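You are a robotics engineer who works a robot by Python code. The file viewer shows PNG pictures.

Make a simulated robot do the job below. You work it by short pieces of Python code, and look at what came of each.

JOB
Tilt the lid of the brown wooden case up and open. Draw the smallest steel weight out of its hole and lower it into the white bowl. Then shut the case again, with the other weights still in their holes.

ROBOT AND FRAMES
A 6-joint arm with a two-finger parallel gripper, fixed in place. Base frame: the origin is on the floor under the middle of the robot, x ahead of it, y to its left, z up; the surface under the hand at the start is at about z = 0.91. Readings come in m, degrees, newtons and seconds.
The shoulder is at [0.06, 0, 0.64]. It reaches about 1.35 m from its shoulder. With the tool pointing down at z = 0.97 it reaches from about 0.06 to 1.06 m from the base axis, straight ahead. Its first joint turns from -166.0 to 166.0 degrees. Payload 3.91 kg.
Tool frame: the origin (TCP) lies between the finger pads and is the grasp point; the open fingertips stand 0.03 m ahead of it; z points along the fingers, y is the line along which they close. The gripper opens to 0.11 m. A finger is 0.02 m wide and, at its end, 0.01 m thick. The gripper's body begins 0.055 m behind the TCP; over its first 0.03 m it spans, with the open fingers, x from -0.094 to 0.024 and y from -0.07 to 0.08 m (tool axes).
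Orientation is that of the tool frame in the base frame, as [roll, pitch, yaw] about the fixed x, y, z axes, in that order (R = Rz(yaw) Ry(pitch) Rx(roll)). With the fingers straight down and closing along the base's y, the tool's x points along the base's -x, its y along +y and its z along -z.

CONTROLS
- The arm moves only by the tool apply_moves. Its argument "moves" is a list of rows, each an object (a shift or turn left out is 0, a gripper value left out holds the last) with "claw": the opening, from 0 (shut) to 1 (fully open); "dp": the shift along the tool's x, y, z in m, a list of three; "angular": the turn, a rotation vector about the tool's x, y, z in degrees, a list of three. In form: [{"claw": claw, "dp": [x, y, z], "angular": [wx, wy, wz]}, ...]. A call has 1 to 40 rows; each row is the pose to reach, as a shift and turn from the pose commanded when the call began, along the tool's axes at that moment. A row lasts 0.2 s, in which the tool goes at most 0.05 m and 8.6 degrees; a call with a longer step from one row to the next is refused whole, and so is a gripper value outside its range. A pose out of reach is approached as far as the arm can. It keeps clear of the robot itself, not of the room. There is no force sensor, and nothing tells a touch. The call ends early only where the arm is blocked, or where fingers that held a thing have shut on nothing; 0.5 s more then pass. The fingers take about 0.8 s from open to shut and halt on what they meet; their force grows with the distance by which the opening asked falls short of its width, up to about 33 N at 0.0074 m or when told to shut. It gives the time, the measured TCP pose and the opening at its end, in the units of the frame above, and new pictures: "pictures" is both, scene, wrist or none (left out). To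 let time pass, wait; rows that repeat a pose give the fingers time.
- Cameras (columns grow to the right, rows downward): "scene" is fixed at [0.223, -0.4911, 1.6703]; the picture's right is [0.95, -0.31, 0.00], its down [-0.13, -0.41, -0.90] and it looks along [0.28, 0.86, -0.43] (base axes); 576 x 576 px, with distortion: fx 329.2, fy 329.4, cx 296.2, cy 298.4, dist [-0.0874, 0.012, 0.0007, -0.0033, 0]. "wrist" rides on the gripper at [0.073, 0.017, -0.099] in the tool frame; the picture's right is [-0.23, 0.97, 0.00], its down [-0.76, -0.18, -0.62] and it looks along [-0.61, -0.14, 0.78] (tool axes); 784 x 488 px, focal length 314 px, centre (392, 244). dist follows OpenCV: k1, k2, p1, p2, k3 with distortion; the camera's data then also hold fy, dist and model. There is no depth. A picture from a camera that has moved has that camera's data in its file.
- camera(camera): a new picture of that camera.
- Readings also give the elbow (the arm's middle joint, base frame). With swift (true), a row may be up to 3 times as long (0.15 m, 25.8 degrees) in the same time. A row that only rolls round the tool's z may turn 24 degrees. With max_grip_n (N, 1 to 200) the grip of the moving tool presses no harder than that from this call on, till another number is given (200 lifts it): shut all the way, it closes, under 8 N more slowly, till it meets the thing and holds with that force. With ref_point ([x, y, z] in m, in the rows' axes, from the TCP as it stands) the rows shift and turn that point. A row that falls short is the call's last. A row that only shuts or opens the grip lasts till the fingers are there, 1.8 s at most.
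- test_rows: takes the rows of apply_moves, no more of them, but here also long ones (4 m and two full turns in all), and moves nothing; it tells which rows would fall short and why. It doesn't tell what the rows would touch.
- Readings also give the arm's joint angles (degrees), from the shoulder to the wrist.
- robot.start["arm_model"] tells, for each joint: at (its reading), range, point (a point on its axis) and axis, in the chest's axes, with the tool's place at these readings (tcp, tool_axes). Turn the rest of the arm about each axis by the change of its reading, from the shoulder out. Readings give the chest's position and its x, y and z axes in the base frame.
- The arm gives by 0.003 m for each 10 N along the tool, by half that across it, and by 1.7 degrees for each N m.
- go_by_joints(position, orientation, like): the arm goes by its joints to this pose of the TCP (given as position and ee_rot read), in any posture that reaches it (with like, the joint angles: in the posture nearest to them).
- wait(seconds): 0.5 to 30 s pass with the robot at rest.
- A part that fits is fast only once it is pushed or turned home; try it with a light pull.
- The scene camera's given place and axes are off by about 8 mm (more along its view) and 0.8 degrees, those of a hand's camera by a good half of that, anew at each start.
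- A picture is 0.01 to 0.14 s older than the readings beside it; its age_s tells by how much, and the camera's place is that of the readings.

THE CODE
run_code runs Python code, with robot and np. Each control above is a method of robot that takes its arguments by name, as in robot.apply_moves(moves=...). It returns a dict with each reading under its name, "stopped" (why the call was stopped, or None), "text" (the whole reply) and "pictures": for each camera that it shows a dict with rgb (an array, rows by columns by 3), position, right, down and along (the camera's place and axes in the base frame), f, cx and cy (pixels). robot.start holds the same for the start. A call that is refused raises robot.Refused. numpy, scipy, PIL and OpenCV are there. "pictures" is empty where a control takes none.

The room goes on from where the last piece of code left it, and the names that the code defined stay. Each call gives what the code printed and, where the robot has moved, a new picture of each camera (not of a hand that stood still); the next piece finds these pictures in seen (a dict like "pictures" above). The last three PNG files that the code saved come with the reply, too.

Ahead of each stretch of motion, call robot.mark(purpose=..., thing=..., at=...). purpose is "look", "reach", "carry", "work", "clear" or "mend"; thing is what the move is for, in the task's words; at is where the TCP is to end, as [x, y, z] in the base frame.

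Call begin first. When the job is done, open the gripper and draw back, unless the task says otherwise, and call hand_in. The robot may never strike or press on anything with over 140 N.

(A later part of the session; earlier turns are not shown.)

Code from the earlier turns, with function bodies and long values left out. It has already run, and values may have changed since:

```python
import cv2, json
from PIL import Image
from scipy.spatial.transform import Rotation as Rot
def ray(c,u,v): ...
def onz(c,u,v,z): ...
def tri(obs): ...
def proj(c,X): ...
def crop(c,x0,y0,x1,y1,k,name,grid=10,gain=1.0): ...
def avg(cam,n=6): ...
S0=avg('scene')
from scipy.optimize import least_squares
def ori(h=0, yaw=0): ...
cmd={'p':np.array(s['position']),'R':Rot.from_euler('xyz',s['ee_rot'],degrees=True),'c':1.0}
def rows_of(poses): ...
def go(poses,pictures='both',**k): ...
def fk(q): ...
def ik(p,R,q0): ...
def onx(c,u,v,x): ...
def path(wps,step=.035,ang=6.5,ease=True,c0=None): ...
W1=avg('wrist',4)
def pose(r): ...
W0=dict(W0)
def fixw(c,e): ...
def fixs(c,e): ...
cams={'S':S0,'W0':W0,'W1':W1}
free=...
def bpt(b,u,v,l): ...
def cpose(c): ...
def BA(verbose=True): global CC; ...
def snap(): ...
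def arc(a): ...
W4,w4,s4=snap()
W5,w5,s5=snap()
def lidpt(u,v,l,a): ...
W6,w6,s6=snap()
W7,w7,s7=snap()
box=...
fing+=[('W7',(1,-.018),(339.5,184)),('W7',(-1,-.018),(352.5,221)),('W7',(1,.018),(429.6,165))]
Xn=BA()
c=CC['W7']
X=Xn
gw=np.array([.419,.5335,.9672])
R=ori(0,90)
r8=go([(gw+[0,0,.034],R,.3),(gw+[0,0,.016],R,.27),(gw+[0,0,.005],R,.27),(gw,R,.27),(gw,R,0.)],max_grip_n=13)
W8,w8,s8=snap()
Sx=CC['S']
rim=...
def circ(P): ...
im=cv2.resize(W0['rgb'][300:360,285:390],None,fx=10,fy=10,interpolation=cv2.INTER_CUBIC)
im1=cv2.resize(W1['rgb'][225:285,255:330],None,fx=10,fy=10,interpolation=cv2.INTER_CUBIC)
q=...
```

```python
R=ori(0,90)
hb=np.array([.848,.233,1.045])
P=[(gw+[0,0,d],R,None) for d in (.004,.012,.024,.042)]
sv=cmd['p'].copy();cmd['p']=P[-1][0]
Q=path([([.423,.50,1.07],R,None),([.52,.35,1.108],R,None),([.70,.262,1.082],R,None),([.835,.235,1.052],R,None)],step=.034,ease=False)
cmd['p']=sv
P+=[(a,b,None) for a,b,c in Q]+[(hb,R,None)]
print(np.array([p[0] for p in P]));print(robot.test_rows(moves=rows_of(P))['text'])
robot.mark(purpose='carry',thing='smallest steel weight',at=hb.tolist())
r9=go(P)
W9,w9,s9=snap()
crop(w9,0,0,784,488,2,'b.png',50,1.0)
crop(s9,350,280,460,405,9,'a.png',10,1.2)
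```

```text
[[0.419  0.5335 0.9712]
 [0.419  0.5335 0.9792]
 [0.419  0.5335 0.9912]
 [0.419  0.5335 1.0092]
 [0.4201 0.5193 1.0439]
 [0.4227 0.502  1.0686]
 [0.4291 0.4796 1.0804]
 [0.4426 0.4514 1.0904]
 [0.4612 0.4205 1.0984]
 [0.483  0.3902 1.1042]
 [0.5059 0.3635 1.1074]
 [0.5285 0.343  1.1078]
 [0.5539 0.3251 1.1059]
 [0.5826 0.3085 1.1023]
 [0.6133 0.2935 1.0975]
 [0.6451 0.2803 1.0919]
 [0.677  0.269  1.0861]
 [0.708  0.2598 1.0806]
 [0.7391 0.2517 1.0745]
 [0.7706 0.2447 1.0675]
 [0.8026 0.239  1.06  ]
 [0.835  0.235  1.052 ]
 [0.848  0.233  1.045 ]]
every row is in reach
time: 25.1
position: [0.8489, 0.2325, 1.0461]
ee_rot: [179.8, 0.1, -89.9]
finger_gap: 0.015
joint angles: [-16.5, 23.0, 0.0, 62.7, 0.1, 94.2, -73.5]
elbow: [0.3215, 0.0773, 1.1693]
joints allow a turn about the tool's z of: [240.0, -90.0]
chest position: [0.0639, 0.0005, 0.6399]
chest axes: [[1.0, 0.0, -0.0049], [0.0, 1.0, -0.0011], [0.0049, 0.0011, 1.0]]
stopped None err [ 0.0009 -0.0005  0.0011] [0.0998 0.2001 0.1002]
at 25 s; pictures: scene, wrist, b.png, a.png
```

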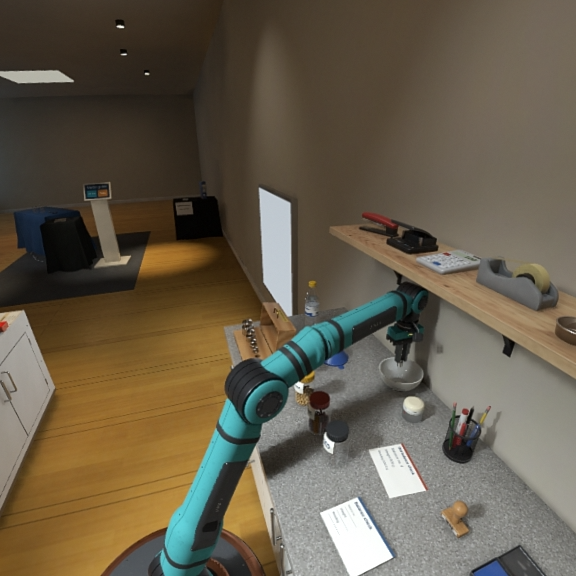

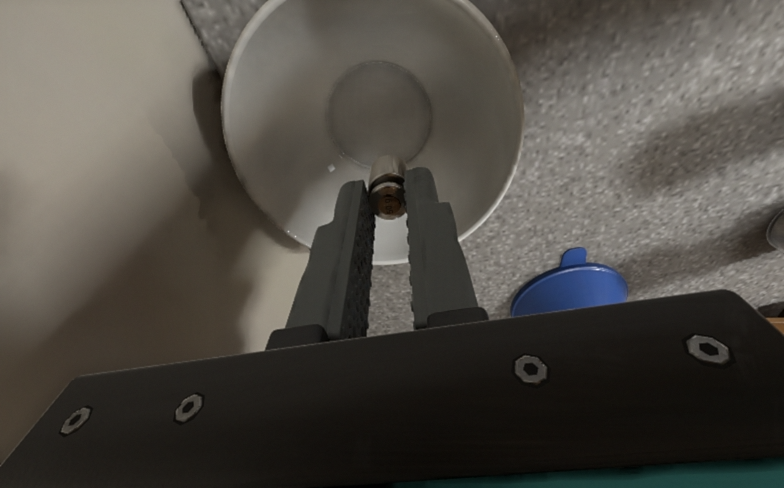

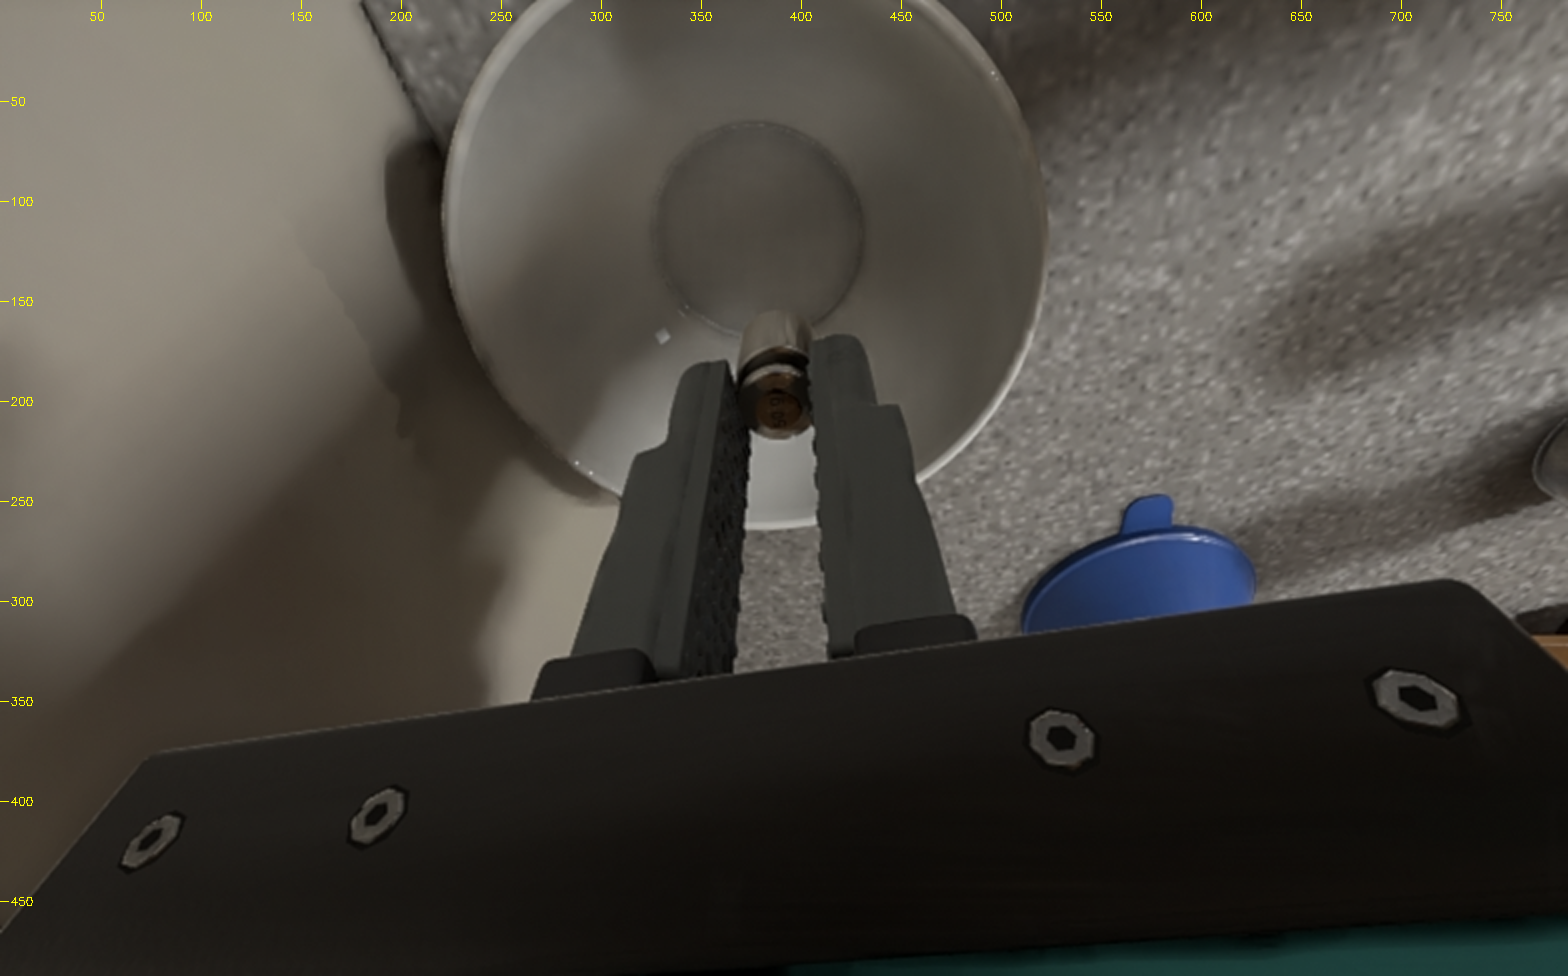

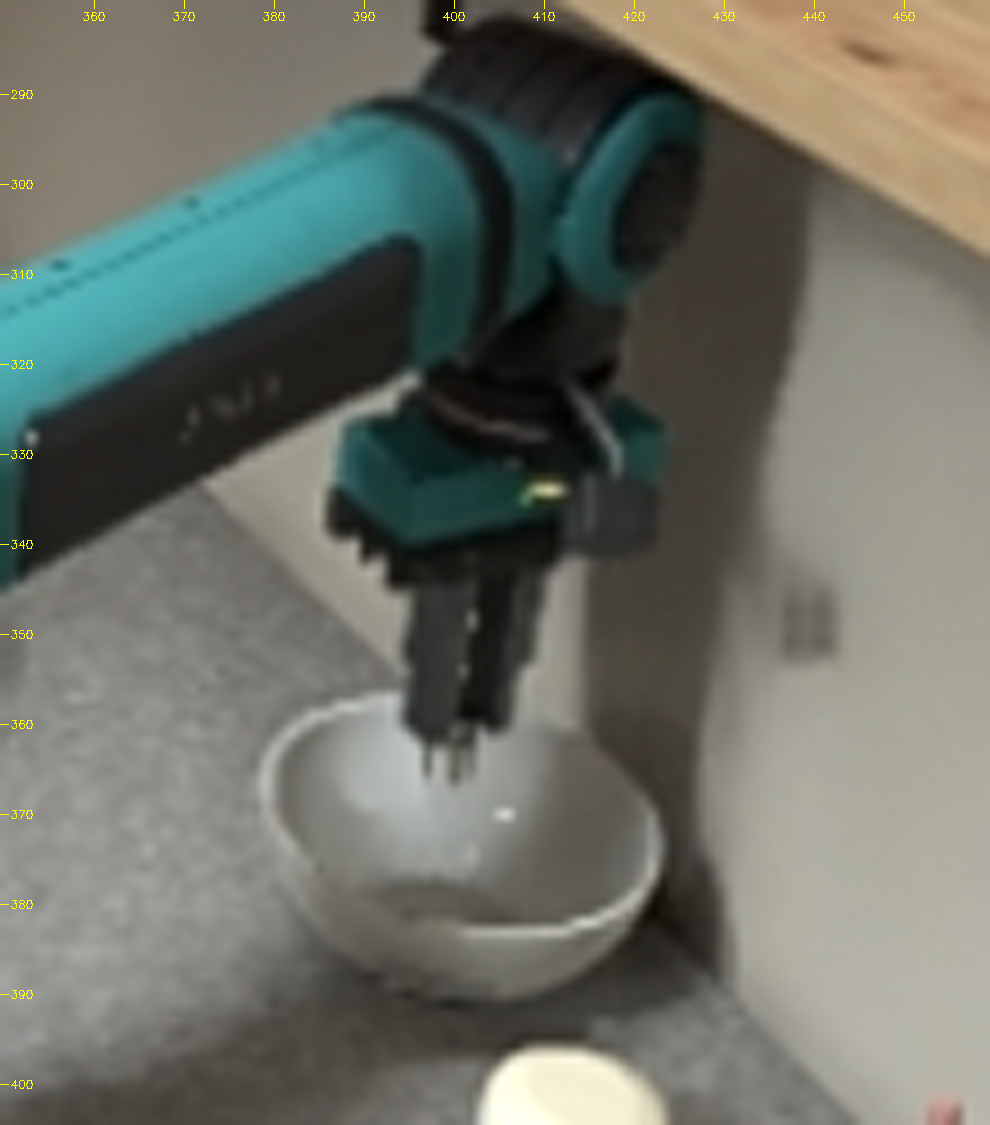

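```python
rimw=[(286,0),(245,33),(226,75),(220,110),(225,150),(245,195),(280,231),(305,247),(385,264),(460,241),(490,213),(513,170),(523.5,115),(517,70),(497,28),(471,0)]
flw=[(376,60),(350,67),(331,88),(325,112),(330,139),(345,158),(363,167),(410,157),(425,138),(431.5,114),(425,87),(405,66)]
fls=[(396,377.2),(390,378.3),(402,378.6),(406.5,382)]
def f(x):
    cx,cy,zr,rr,zf,rf=x;o=[]
    for c,pts,z,r_,w in((w9,rimw,zr,rr,1),(s9,rim,zr,rr,.3),(w9,flw,zf,rf,1),(s9,fls,zf,rf,.2)):
        o+=[w*(np.linalg.norm(onz(c,*p,z)[:2]-[cx,cy])-r_)*1000 for p in pts]
    return o
so=least_squares(f,[.85,.233,.976,.074,.917,.03]);print(so.x,so.fun.round(1));bowl=so.x
p,R=w9['pose']
o,d=ray(w9,385,154.3);o=R.inv().apply(o-p);d=R.inv().apply(d)
for r_ in(.008,.009,.0095):print(o+d*(r_-o[0])/d[0])
for L in(.045,.05,.055):print(L,proj(s9,p+[-.006,-.007,-L]))
print(proj(s9,p+[-.01,-.01,-.03]))
crop(w9,340,135,440,230,10,'a.png',10,1.8)
crop(s9,380,350,425,395,22,'b.png',5,1.3)
```

```text
[0.8573 0.2329 0.9729 0.0767 0.908  0.0367] [-2.6 -0.3  0.   0.8  1.2  1.5  0.4  0.  -1.2  0.1 -0.5 -1.2 -0.1  0.8
  1.3  1.2  1.5  0.8  0.9  0.9  0.  -1.2 -1.6 -2.2 -2.3 -1.9 -1.8 -1.4
 -0.1  0.8  1.4  1.5 -0.4 -0.  -0.1 -0.1  0.7  0.8  0.1 -1.6 -1.3  0.
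  0.7  0.7  1.   1.5  0.2 -1. ]
[ 0.008  -0.0002  0.054 ]
[0.009  0.0001 0.0515]
[0.0095 0.0002 0.0502]
0.045 [401.4521 365.5853]
0.05 [401.2374 366.7945]
0.055 [401.0234 367.9986]
[401.6189 362.6894]
at 25 s; pictures: a.png, b.png
```

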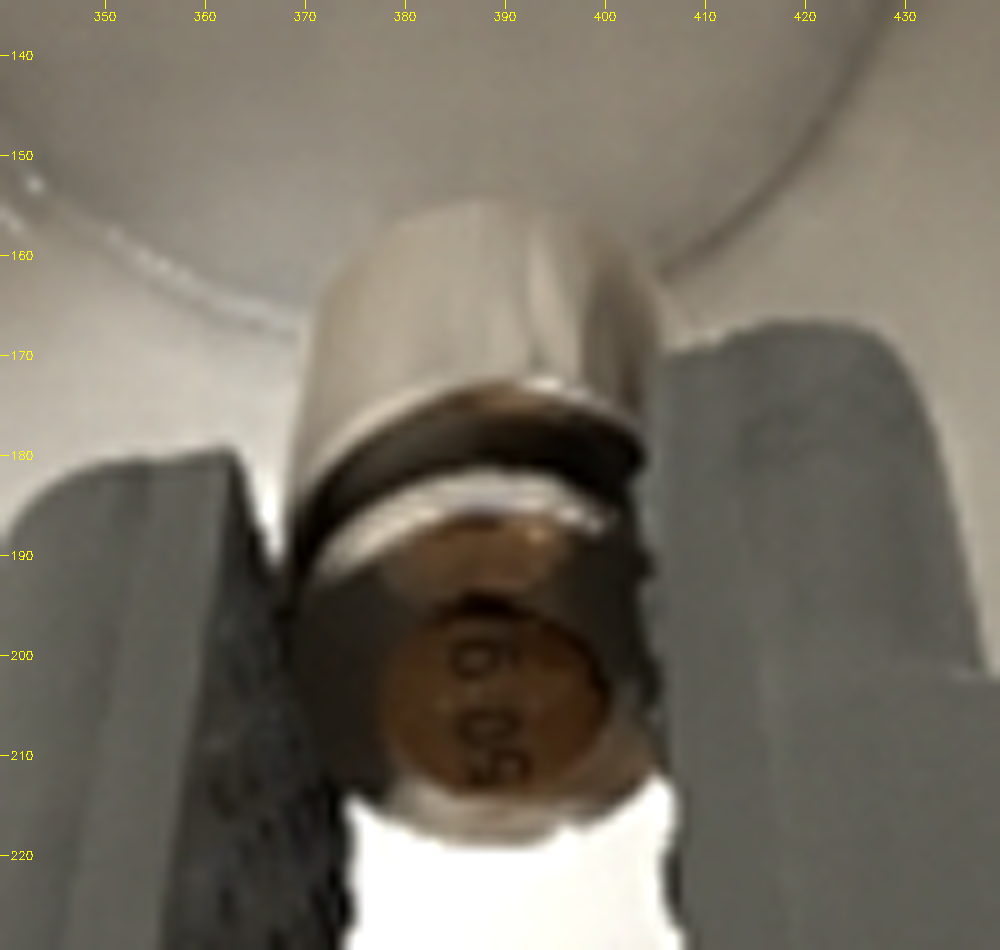

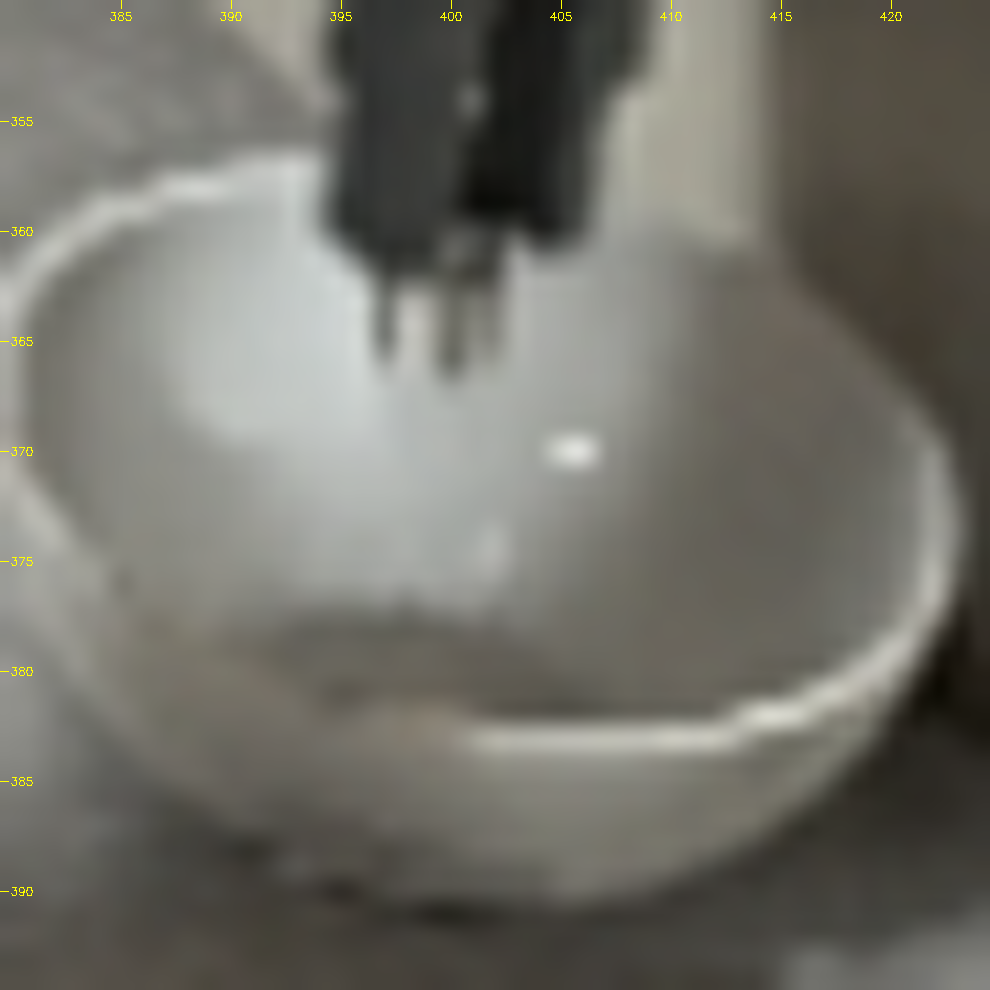

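```python
t=np.array([.851,.233,.979])
robot.mark(purpose='carry',thing='smallest steel weight',at=t.tolist())
r10=go([(a,b,None) for a,b,c in path([(t,ori(0,90),None)],step=.022)])
W10,w10,s10=snap()
crop(w10,290,80,490,260,6,'a.png',10,1.6)
crop(w9,300,40,460,190,7,'b.png',10,1.6)
print(W9['pose'][0],W10['pose'][0])
```

```text
time: 26.6
position: [0.8507, 0.2333, 0.9799]
ee_rot: [179.8, 0.1, -89.9]
finger_gap: 0.015
joint angles: [-16.4, 22.6, 0.0, 70.1, 0.0, 87.1, -73.5]
elbow: [0.3182, 0.0762, 1.1699]
joints allow a turn about the tool's z of: [240.0, -90.0]
chest position: [0.0639, 0.0005, 0.6399]
chest axes: [[1.0, 0.0, -0.0048], [0.0, 1.0, -0.0011], [0.0048, 0.0011, 1.0]]
stopped None err [-0.0003  0.0003  0.0009] [0.0998 0.2001 0.1002]
[0.8494 0.2326 1.0451] [0.8524 0.2334 0.9788]
at 27 s; pictures: scene, wrist, a.png, b.png
```

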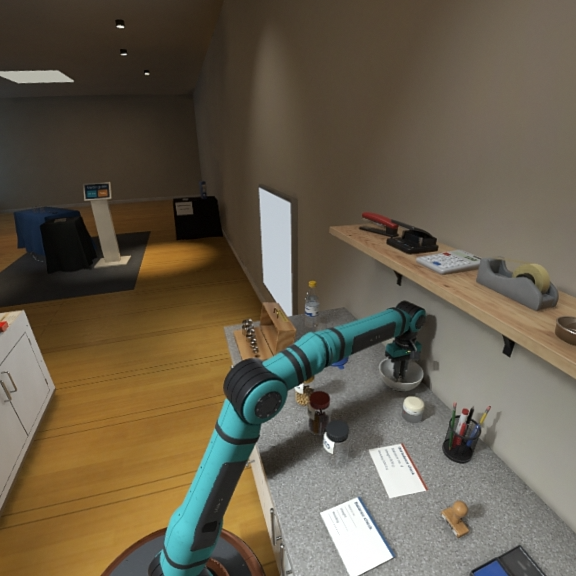

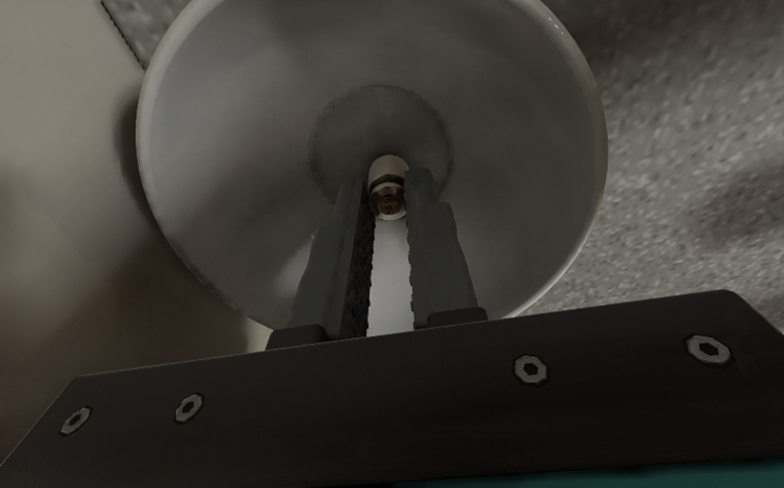

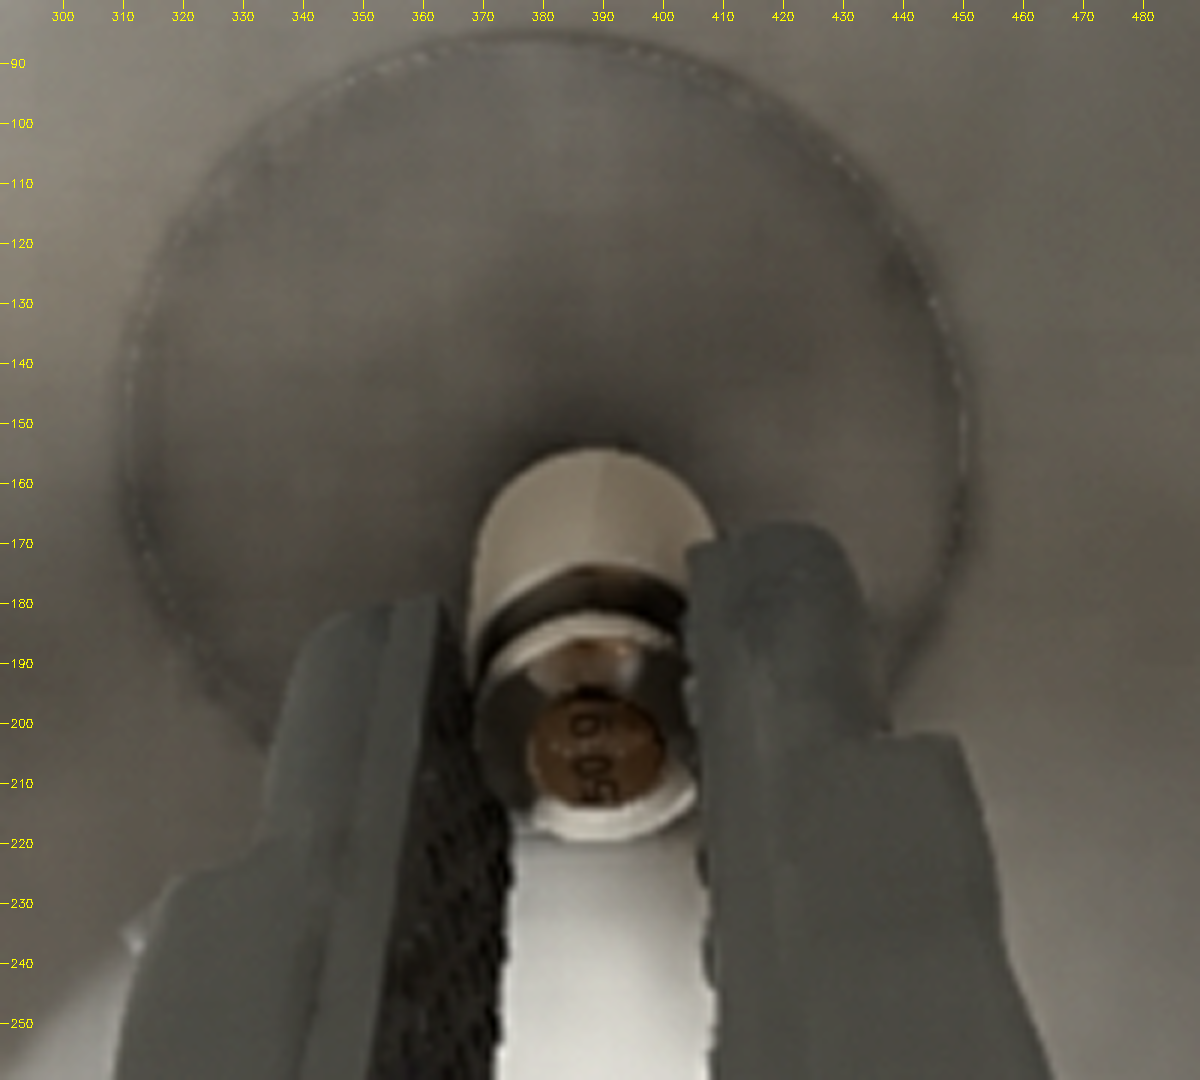

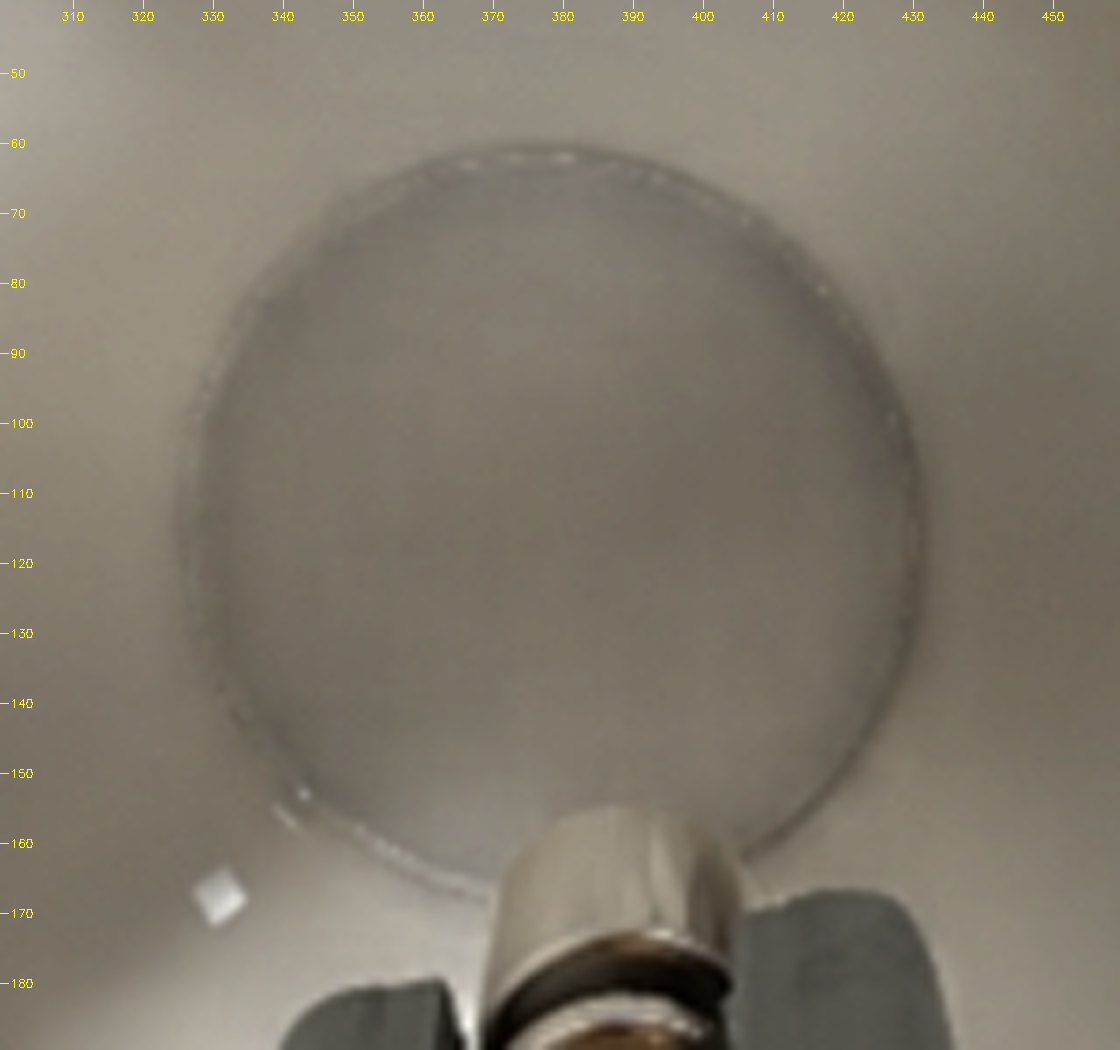

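```python
a9=[(366.5,63),(380,62),(394.5,65),(406.5,71),(417,81),(427,99.5),(430,117),(343,153),(356,161),(366,166.3),(329.5,94),(327,106)]
a10=[(359.5,89),(375,87.2),(396,88.2),(413,95.5),(429,105.7),(445,129.5),(450,152),(448.5,167),(311,146),(313.7,168),(319,119),(344,95)]
for z in (.91,.914,.918,.922,.926):
    print(z,circ(np.array([onz(w9,*p,z) for p in a9])),circ(np.array([onz(w10,*p,z) for p in a10])))
print(tri([(w9,180.5,3),(w10,132,51)]))
```

```text
0.91 (array([0.8571, 0.2322]), np.float64(0.03513049867727323)) (array([0.8573, 0.2348]), np.float64(0.03600319735412805))
0.914 (array([0.8567, 0.2311]), np.float64(0.03449623138685055)) (array([0.8568, 0.2331]), np.float64(0.03507558499397559))
0.918 (array([0.8563, 0.2299]), np.float64(0.033861964096426986)) (array([0.8563, 0.2314]), np.float64(0.03414797263382903))
0.922 (array([0.8559, 0.2288]), np.float64(0.03322769680601554)) (array([0.8557, 0.2297]), np.float64(0.03322036027366286))
0.926 (array([0.8554, 0.2276]), np.float64(0.032593429515608625)) (array([0.8552, 0.2281]), np.float64(0.03229274791352577))
(array([0.93  , 0.1568, 0.9404]), [0.0081, 0.0081])
at 27 s; pictures: none, as the robot has not moved
```

```python
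t=np.array([.851,.233,.9705]);R=ori(0,90)
robot.mark(purpose='carry',thing='smallest steel weight',at=t.tolist())
r11=go([(t+[0,0,.004],R,None),(t,R,None)])
W11,w11,s11=snap()
def shift(wa,wb):
    ga=cv2.cvtColor(wa['rgb'],cv2.COLOR_RGB2GRAY);gb=cv2.cvtColor(wb['rgb'],cv2.COLOR_RGB2GRAY)
    m=np.zeros_like(ga);m[15:260,650:765]=255
    pa=cv2.goodFeaturesToTrack(ga,150,.02,6,mask=m);pb,st,_=cv2.calcOpticalFlowPyrLK(ga,gb,pa,None,winSize=(21,21),maxLevel=3)
    pa=pa[st[:,0]==1,0];pb=pb[st[:,0]==1,0];Ps=[onz(wa,*p,.9103) for p in pa]
    so=least_squares(lambda d:np.concatenate([proj(wa,Q-d)-p for Q,p in zip(Ps,pb)]),np.zeros(3),loss='cauchy',f_scale=.5,x_scale=.001)
    return so.x,np.median(abs(so.fun))
print(shift(w10,w11))
crop(w11,290,80,490,260,6,'a.png',10,1.6)
```

```text
time: 27.7
position: [0.8501, 0.2337, 0.9706]
ee_rot: [179.9, 0.1, -89.9]
finger_gap: 0.015
joint angles: [-16.4, 22.6, 0.0, 71.1, 0.0, 86.2, -73.6]
elbow: [0.3181, 0.0759, 1.1689]
joints allow a turn about the tool's z of: [240.0, -90.0]
chest position: [0.0638, 0.0005, 0.6399]
chest axes: [[1.0, 0.0, -0.0047], [0.0, 1.0, -0.0011], [0.0047, 0.0011, 1.0]]
stopped None err [-0.0009  0.0007  0.0001] [0.0999 0.1001 0.1001]
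(array([ 0.0001, -0.0002, -0.0091]), np.float64(0.16471507343128167))
at 28 s; pictures: scene, wrist, a.png
```

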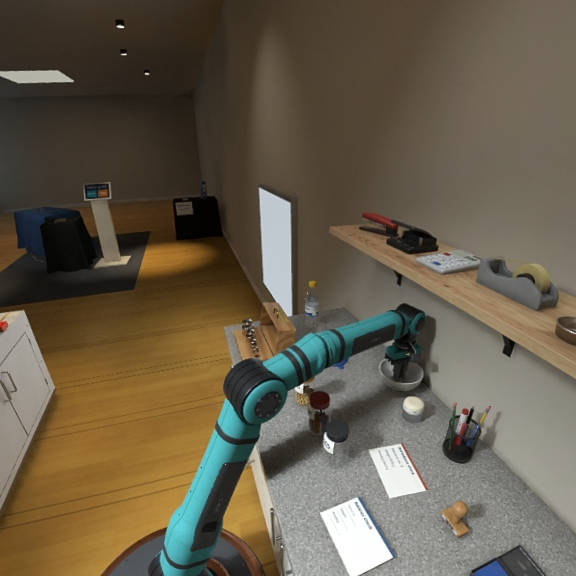

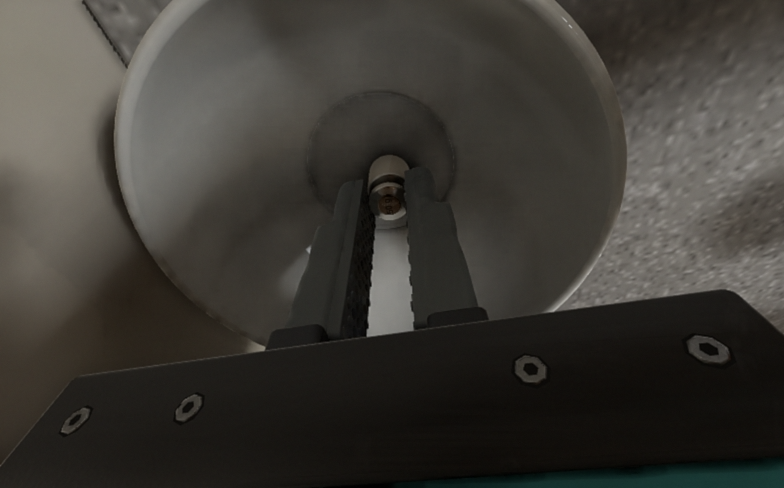

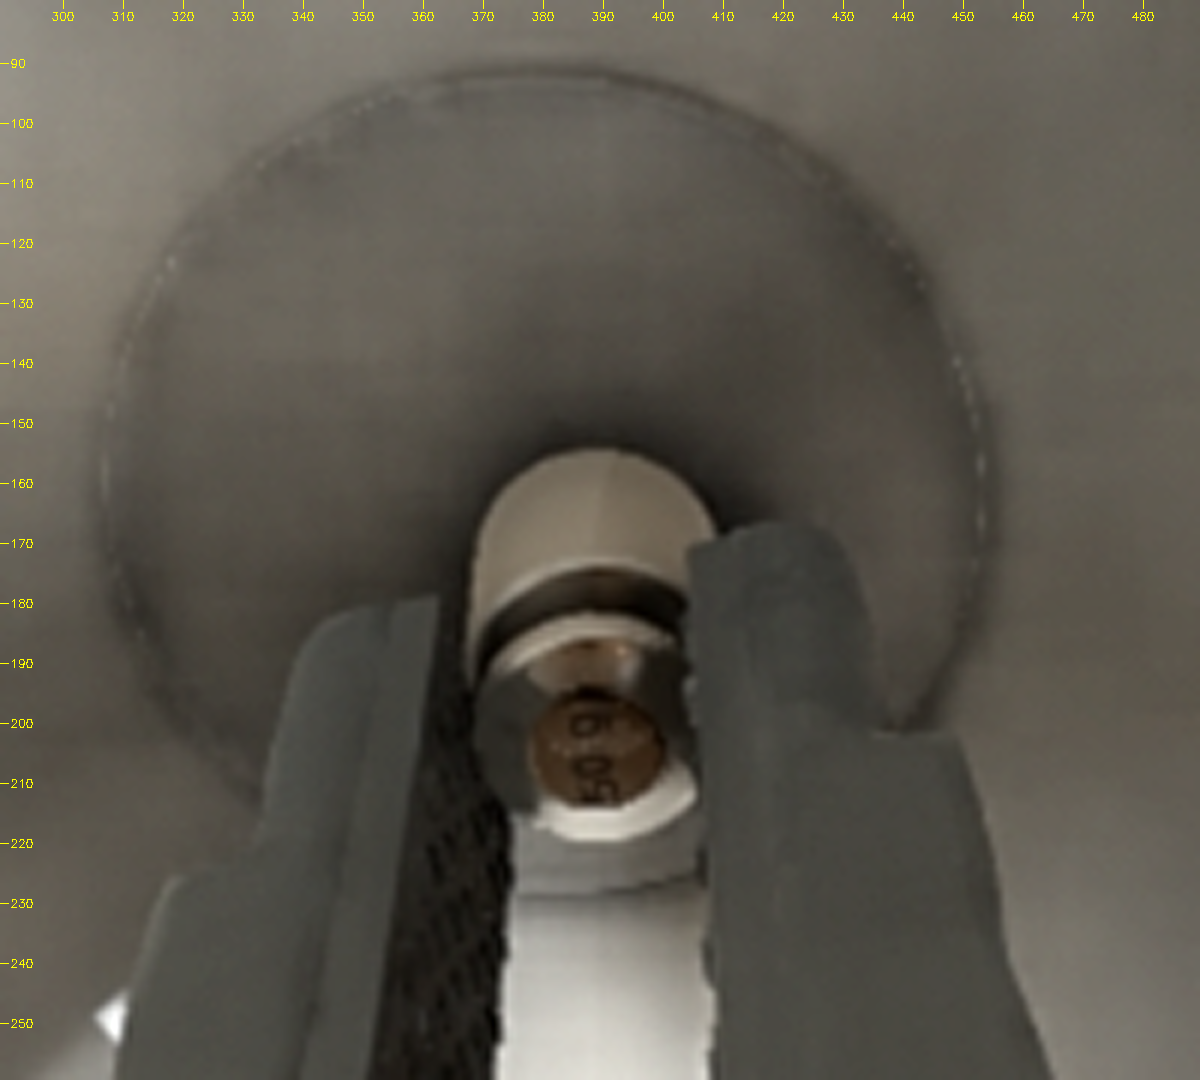

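```python
t=np.array([.851,.233,.9662])
robot.mark(purpose='carry',thing='smallest steel weight',at=t.tolist())
r12=go([(t+[0,0,.002],R,None),(t,R,None)])
W12,w12,s12=snap()
print(shift(w11,w12))
crop(w12,290,80,490,260,6,'a.png',10,1.6)
```

```text
time: 28.3
position: [0.8509, 0.2331, 0.9682]
ee_rot: [179.8, 0.1, -89.9]
finger_gap: 0.015
joint angles: [-16.4, 22.7, 0.0, 71.3, 0.1, 85.9, -73.6]
elbow: [0.3185, 0.0777, 1.1689]
joints allow a turn about the tool's z of: [240.0, -90.0]
chest position: [0.0638, 0.0005, 0.6399]
chest axes: [[1.0, 0.0, -0.0047], [0.0, 1.0, -0.0011], [0.0047, 0.0011, 1.0]]
stopped None err [-0.0001  0.0001  0.002 ] [0.0998 0.2001 0.1002]
(array([ 0.0004,  0.    , -0.0023]), np.float64(0.2767204794764666))
at 28 s; pictures: scene, wrist, a.png
```

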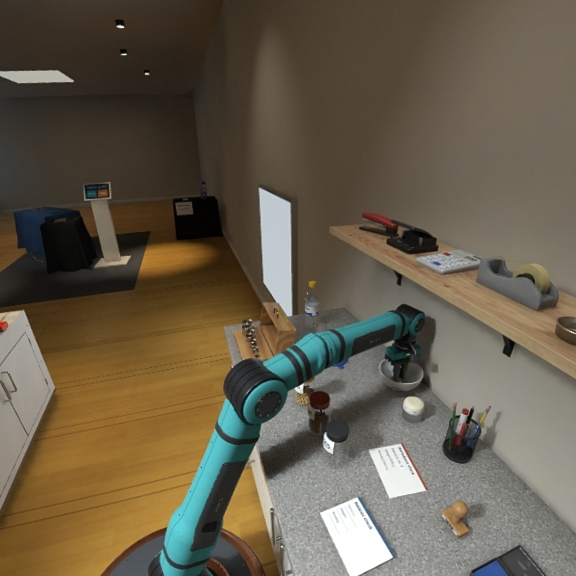

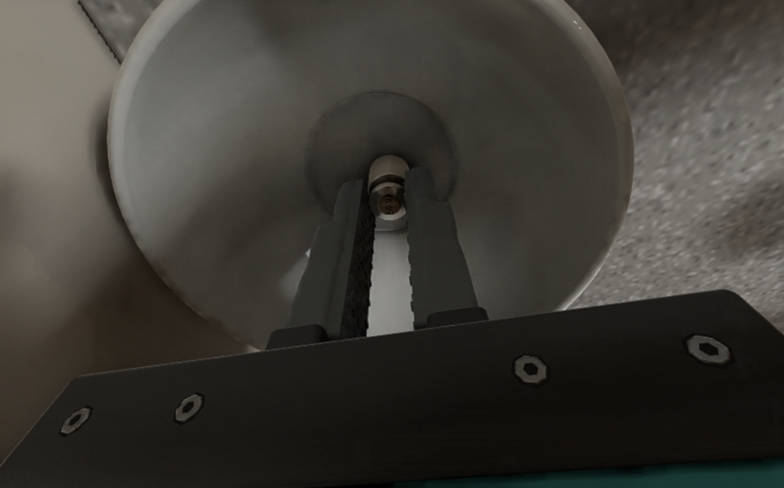

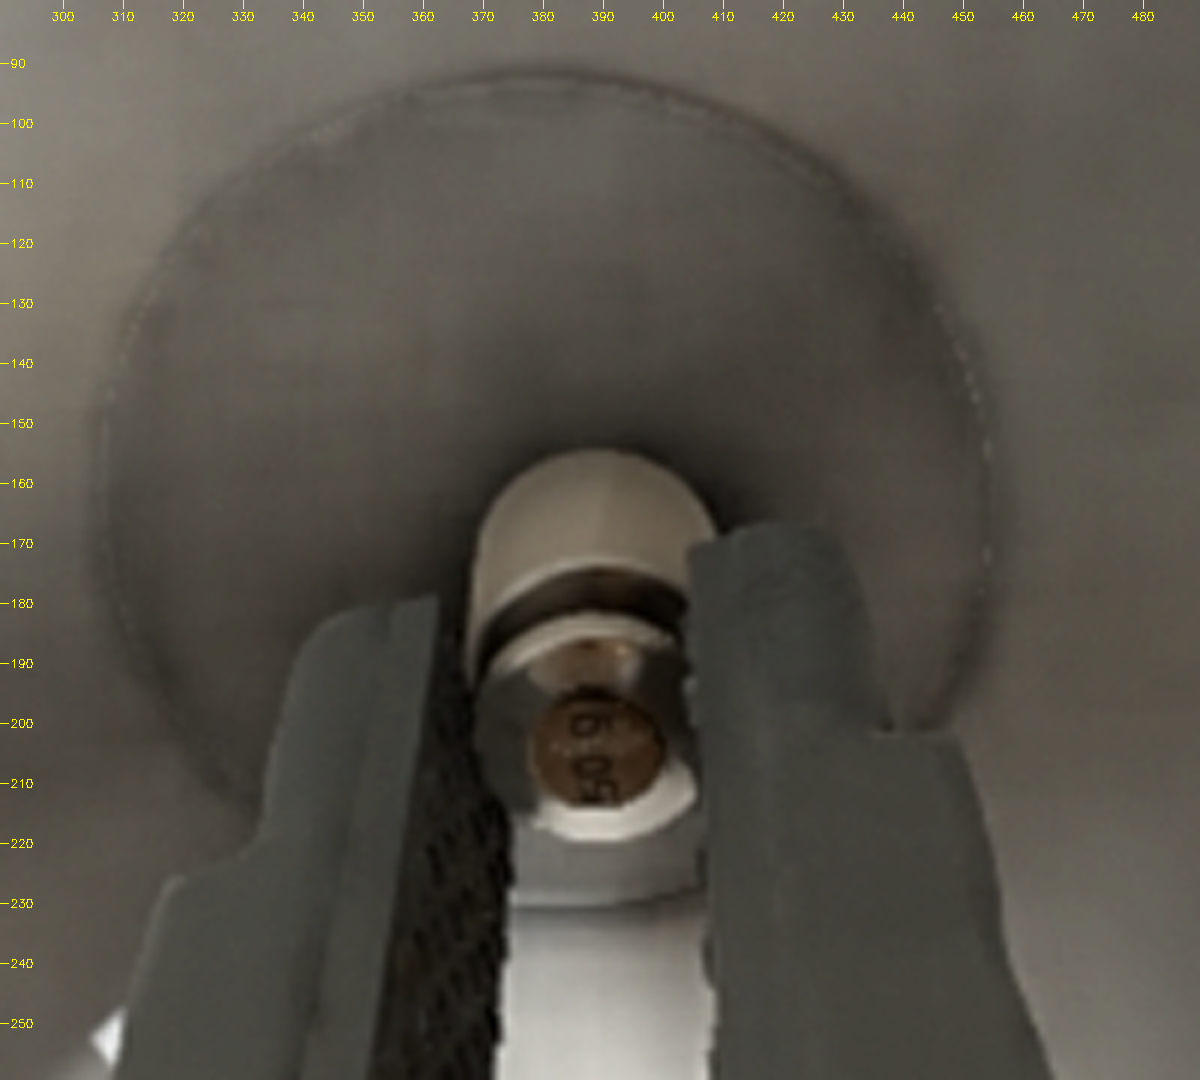

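```python
robot.mark(purpose='clear',thing='smallest steel weight',at=[.845,.234,1.04])
r13=go([(t,R,.3),(t+[0,0,.012],R,.3),(t+[0,0,.04],R,.3),(np.array([.845,.234,1.04]),R,.3)])
W13,w13,s13=snap()
crop(w13,290,40,490,220,6,'a.png',10,1.6)
# hinge and lid angle from earlier pictures
obs=[('W6',(0,-1,'s'),(162,173)),('W6',(0,1,'s'),(662.5,58)),('W6',(0,1,'t'),(636.5,206.5)),('W7',(0,-1,'s'),(58,283.5)),('W7',(1,-1,'s'),(266,126.5)),('W7',(1,-1,'t'),(161,146.5))]
def lp(k,hx,hz,a):
    h=np.array([hx,.63,hz]);return h+Rot.from_euler('y',a,degrees=True).apply(bpt(X[12:20],*k)-h)
so=least_squares(lambda x:np.concatenate([proj(CC[c],lp(k,*x))-uv for c,k,uv in obs]),[.476,.936,102]);print(so.x,so.fun.round(1))
```

```text
time: 29.9
position: [0.846, 0.2333, 1.0413]
ee_rot: [179.8, 0.1, -89.9]
finger_gap: 0.0335
joint angles: [-16.6, 22.7, 0.0, 63.7, 0.0, 93.6, -73.4]
elbow: [0.3185, 0.0777, 1.1689]
joints allow a turn about the tool's z of: [240.0, -90.0]
chest position: [0.0638, 0.0005, 0.6399]
chest axes: [[1.0, 0.0, -0.0047], [0.0, 1.0, -0.0011], [0.0047, 0.0011, 1.0]]
stopped None err [ 0.001  -0.0007  0.0013] [0.0998 0.2001 0.1002]
[ 0.4774  0.9331 98.5812] [-0.  -4.4 -6.3 -1.2 -1.6 -0.1 -2.4  1.7 -0.8 -2.2 -0.7 -1.2]
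at 30 s; pictures: scene, wrist, a.png
```

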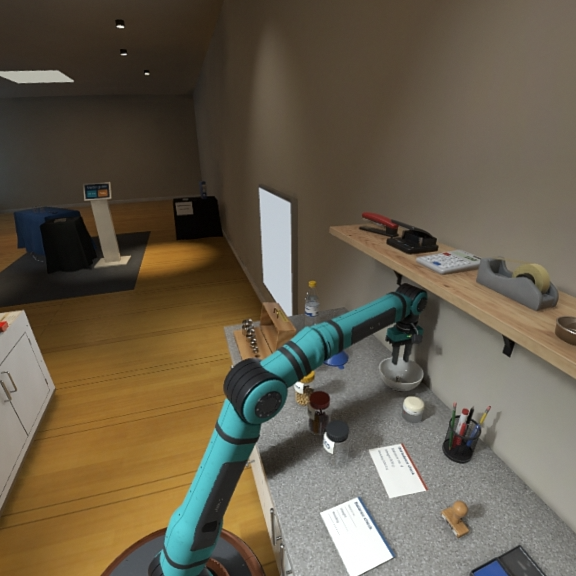

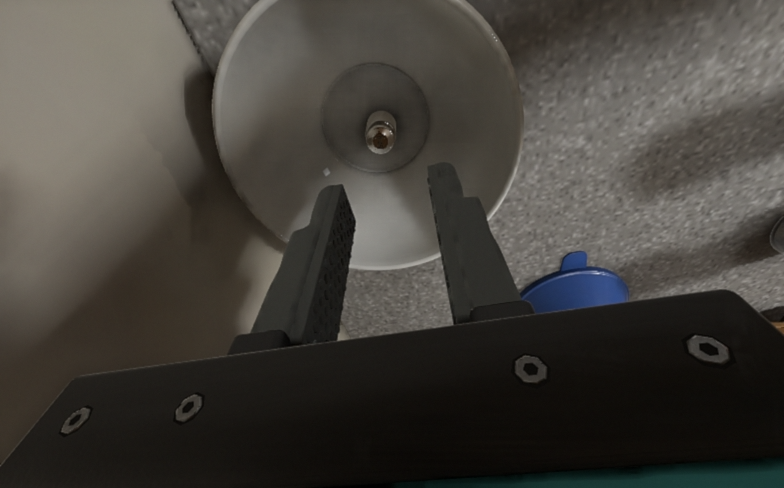

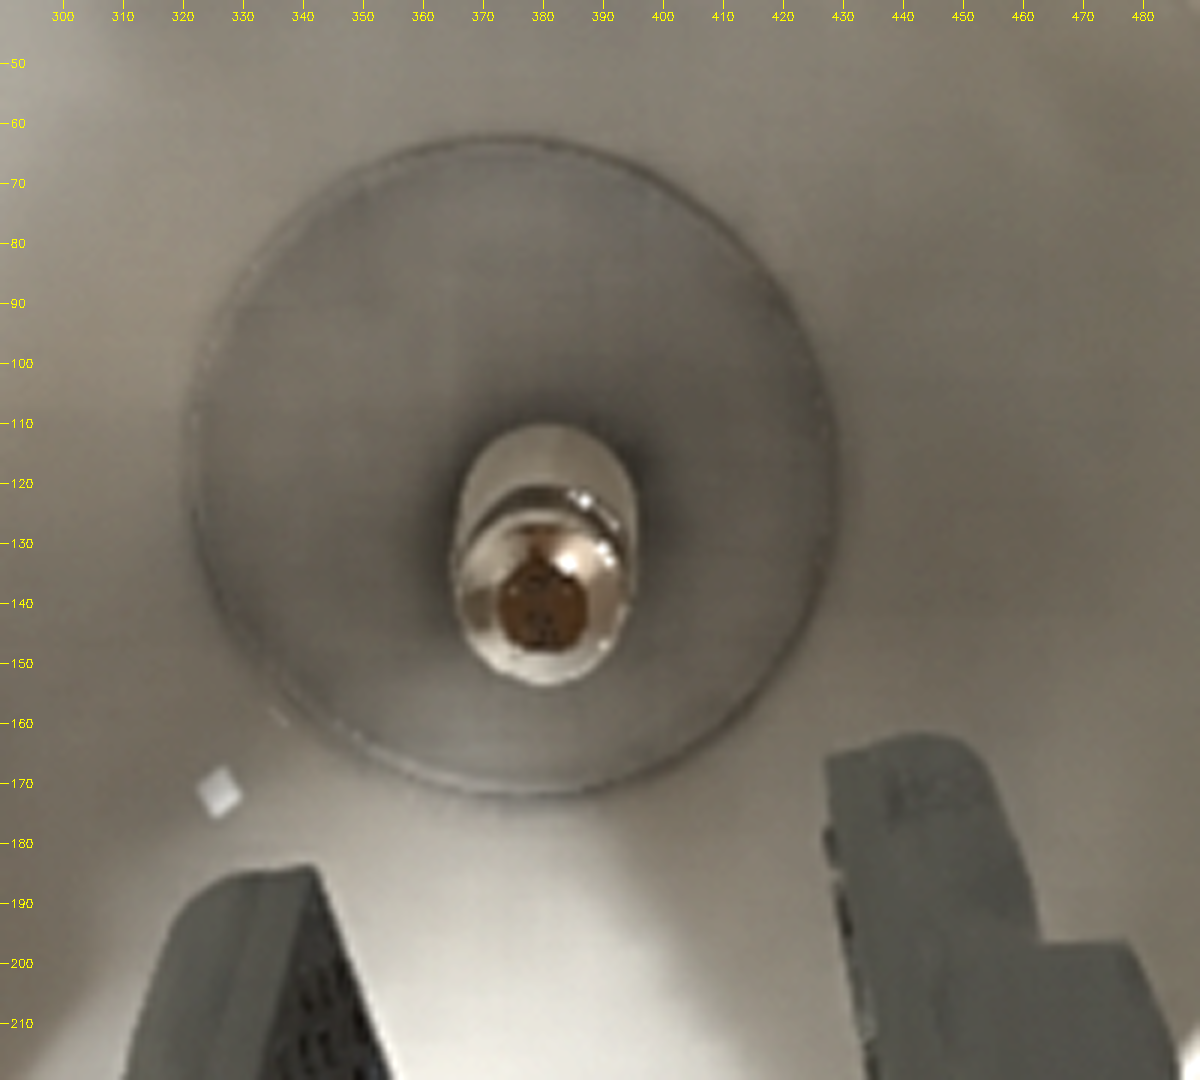

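```python
pre=np.array([.541,.6296,1.109])
P=path([([.72,.28,1.088],ori(0,78),.36),([.59,.43,1.125],ori(5,42),.52),([.545,.585,1.126],ori(15,8),.66),([.543,.627,1.119],ori(18.5,1),.66),(pre,ori(20,0),.66)],step=.036,ang=7.5)
print(np.array([p[0] for p in P]));print(robot.test_rows(moves=rows_of(P))['text'])
robot.mark(purpose='reach',thing='lid of the brown wooden case',at=pre.tolist())
r14=go(P)
W14,w14,s14=snap()
crop(w14,0,0,784,488,2,'b.png',50,1.2)
crop(w7,0,100,320,400,4,'a.png',20,1.3)
```

```text
[[0.8278 0.2372 1.0471]
 [0.7944 0.2462 1.0605]
 [0.7629 0.2582 1.0728]
 [0.7336 0.2724 1.0835]
 [0.7066 0.2886 1.0924]
 [0.6798 0.31   1.1012]
 [0.654  0.3357 1.1096]
 [0.6302 0.3643 1.1169]
 [0.6094 0.3942 1.1222]
 [0.5927 0.4241 1.1249]
 [0.5797 0.4539 1.1253]
 [0.5676 0.4852 1.1256]
 [0.5572 0.5178 1.1258]
 [0.5494 0.5513 1.126 ]
 [0.545  0.585  1.126 ]
 [0.5435 0.623  1.1211]
 [0.541  0.6296 1.109 ]]
every row is in reach
time: 33.9
position: [0.5414, 0.6292, 1.1091]
ee_rot: [-180.0, -19.9, -180.0]
finger_gap: 0.0732
joint angles: [-48.9, 26.3, 0.0, 52.0, 16.2, 113.9, 53.7]
elbow: [0.2615, 0.2298, 1.1507]
joints allow a turn about the tool's z of: [80.0, -190.0]
chest position: [0.0622, 0.0008, 0.6387]
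chest axes: [[1.0, 0.0, -0.0037], [0.0, 1.0, -0.0031], [0.0037, 0.0031, 1.0]]
stopped None err [ 0.0004 -0.0004  0.0001] [-0.  -0.1  0. ]
at 34 s; pictures: scene, wrist, b.png, a.png
```

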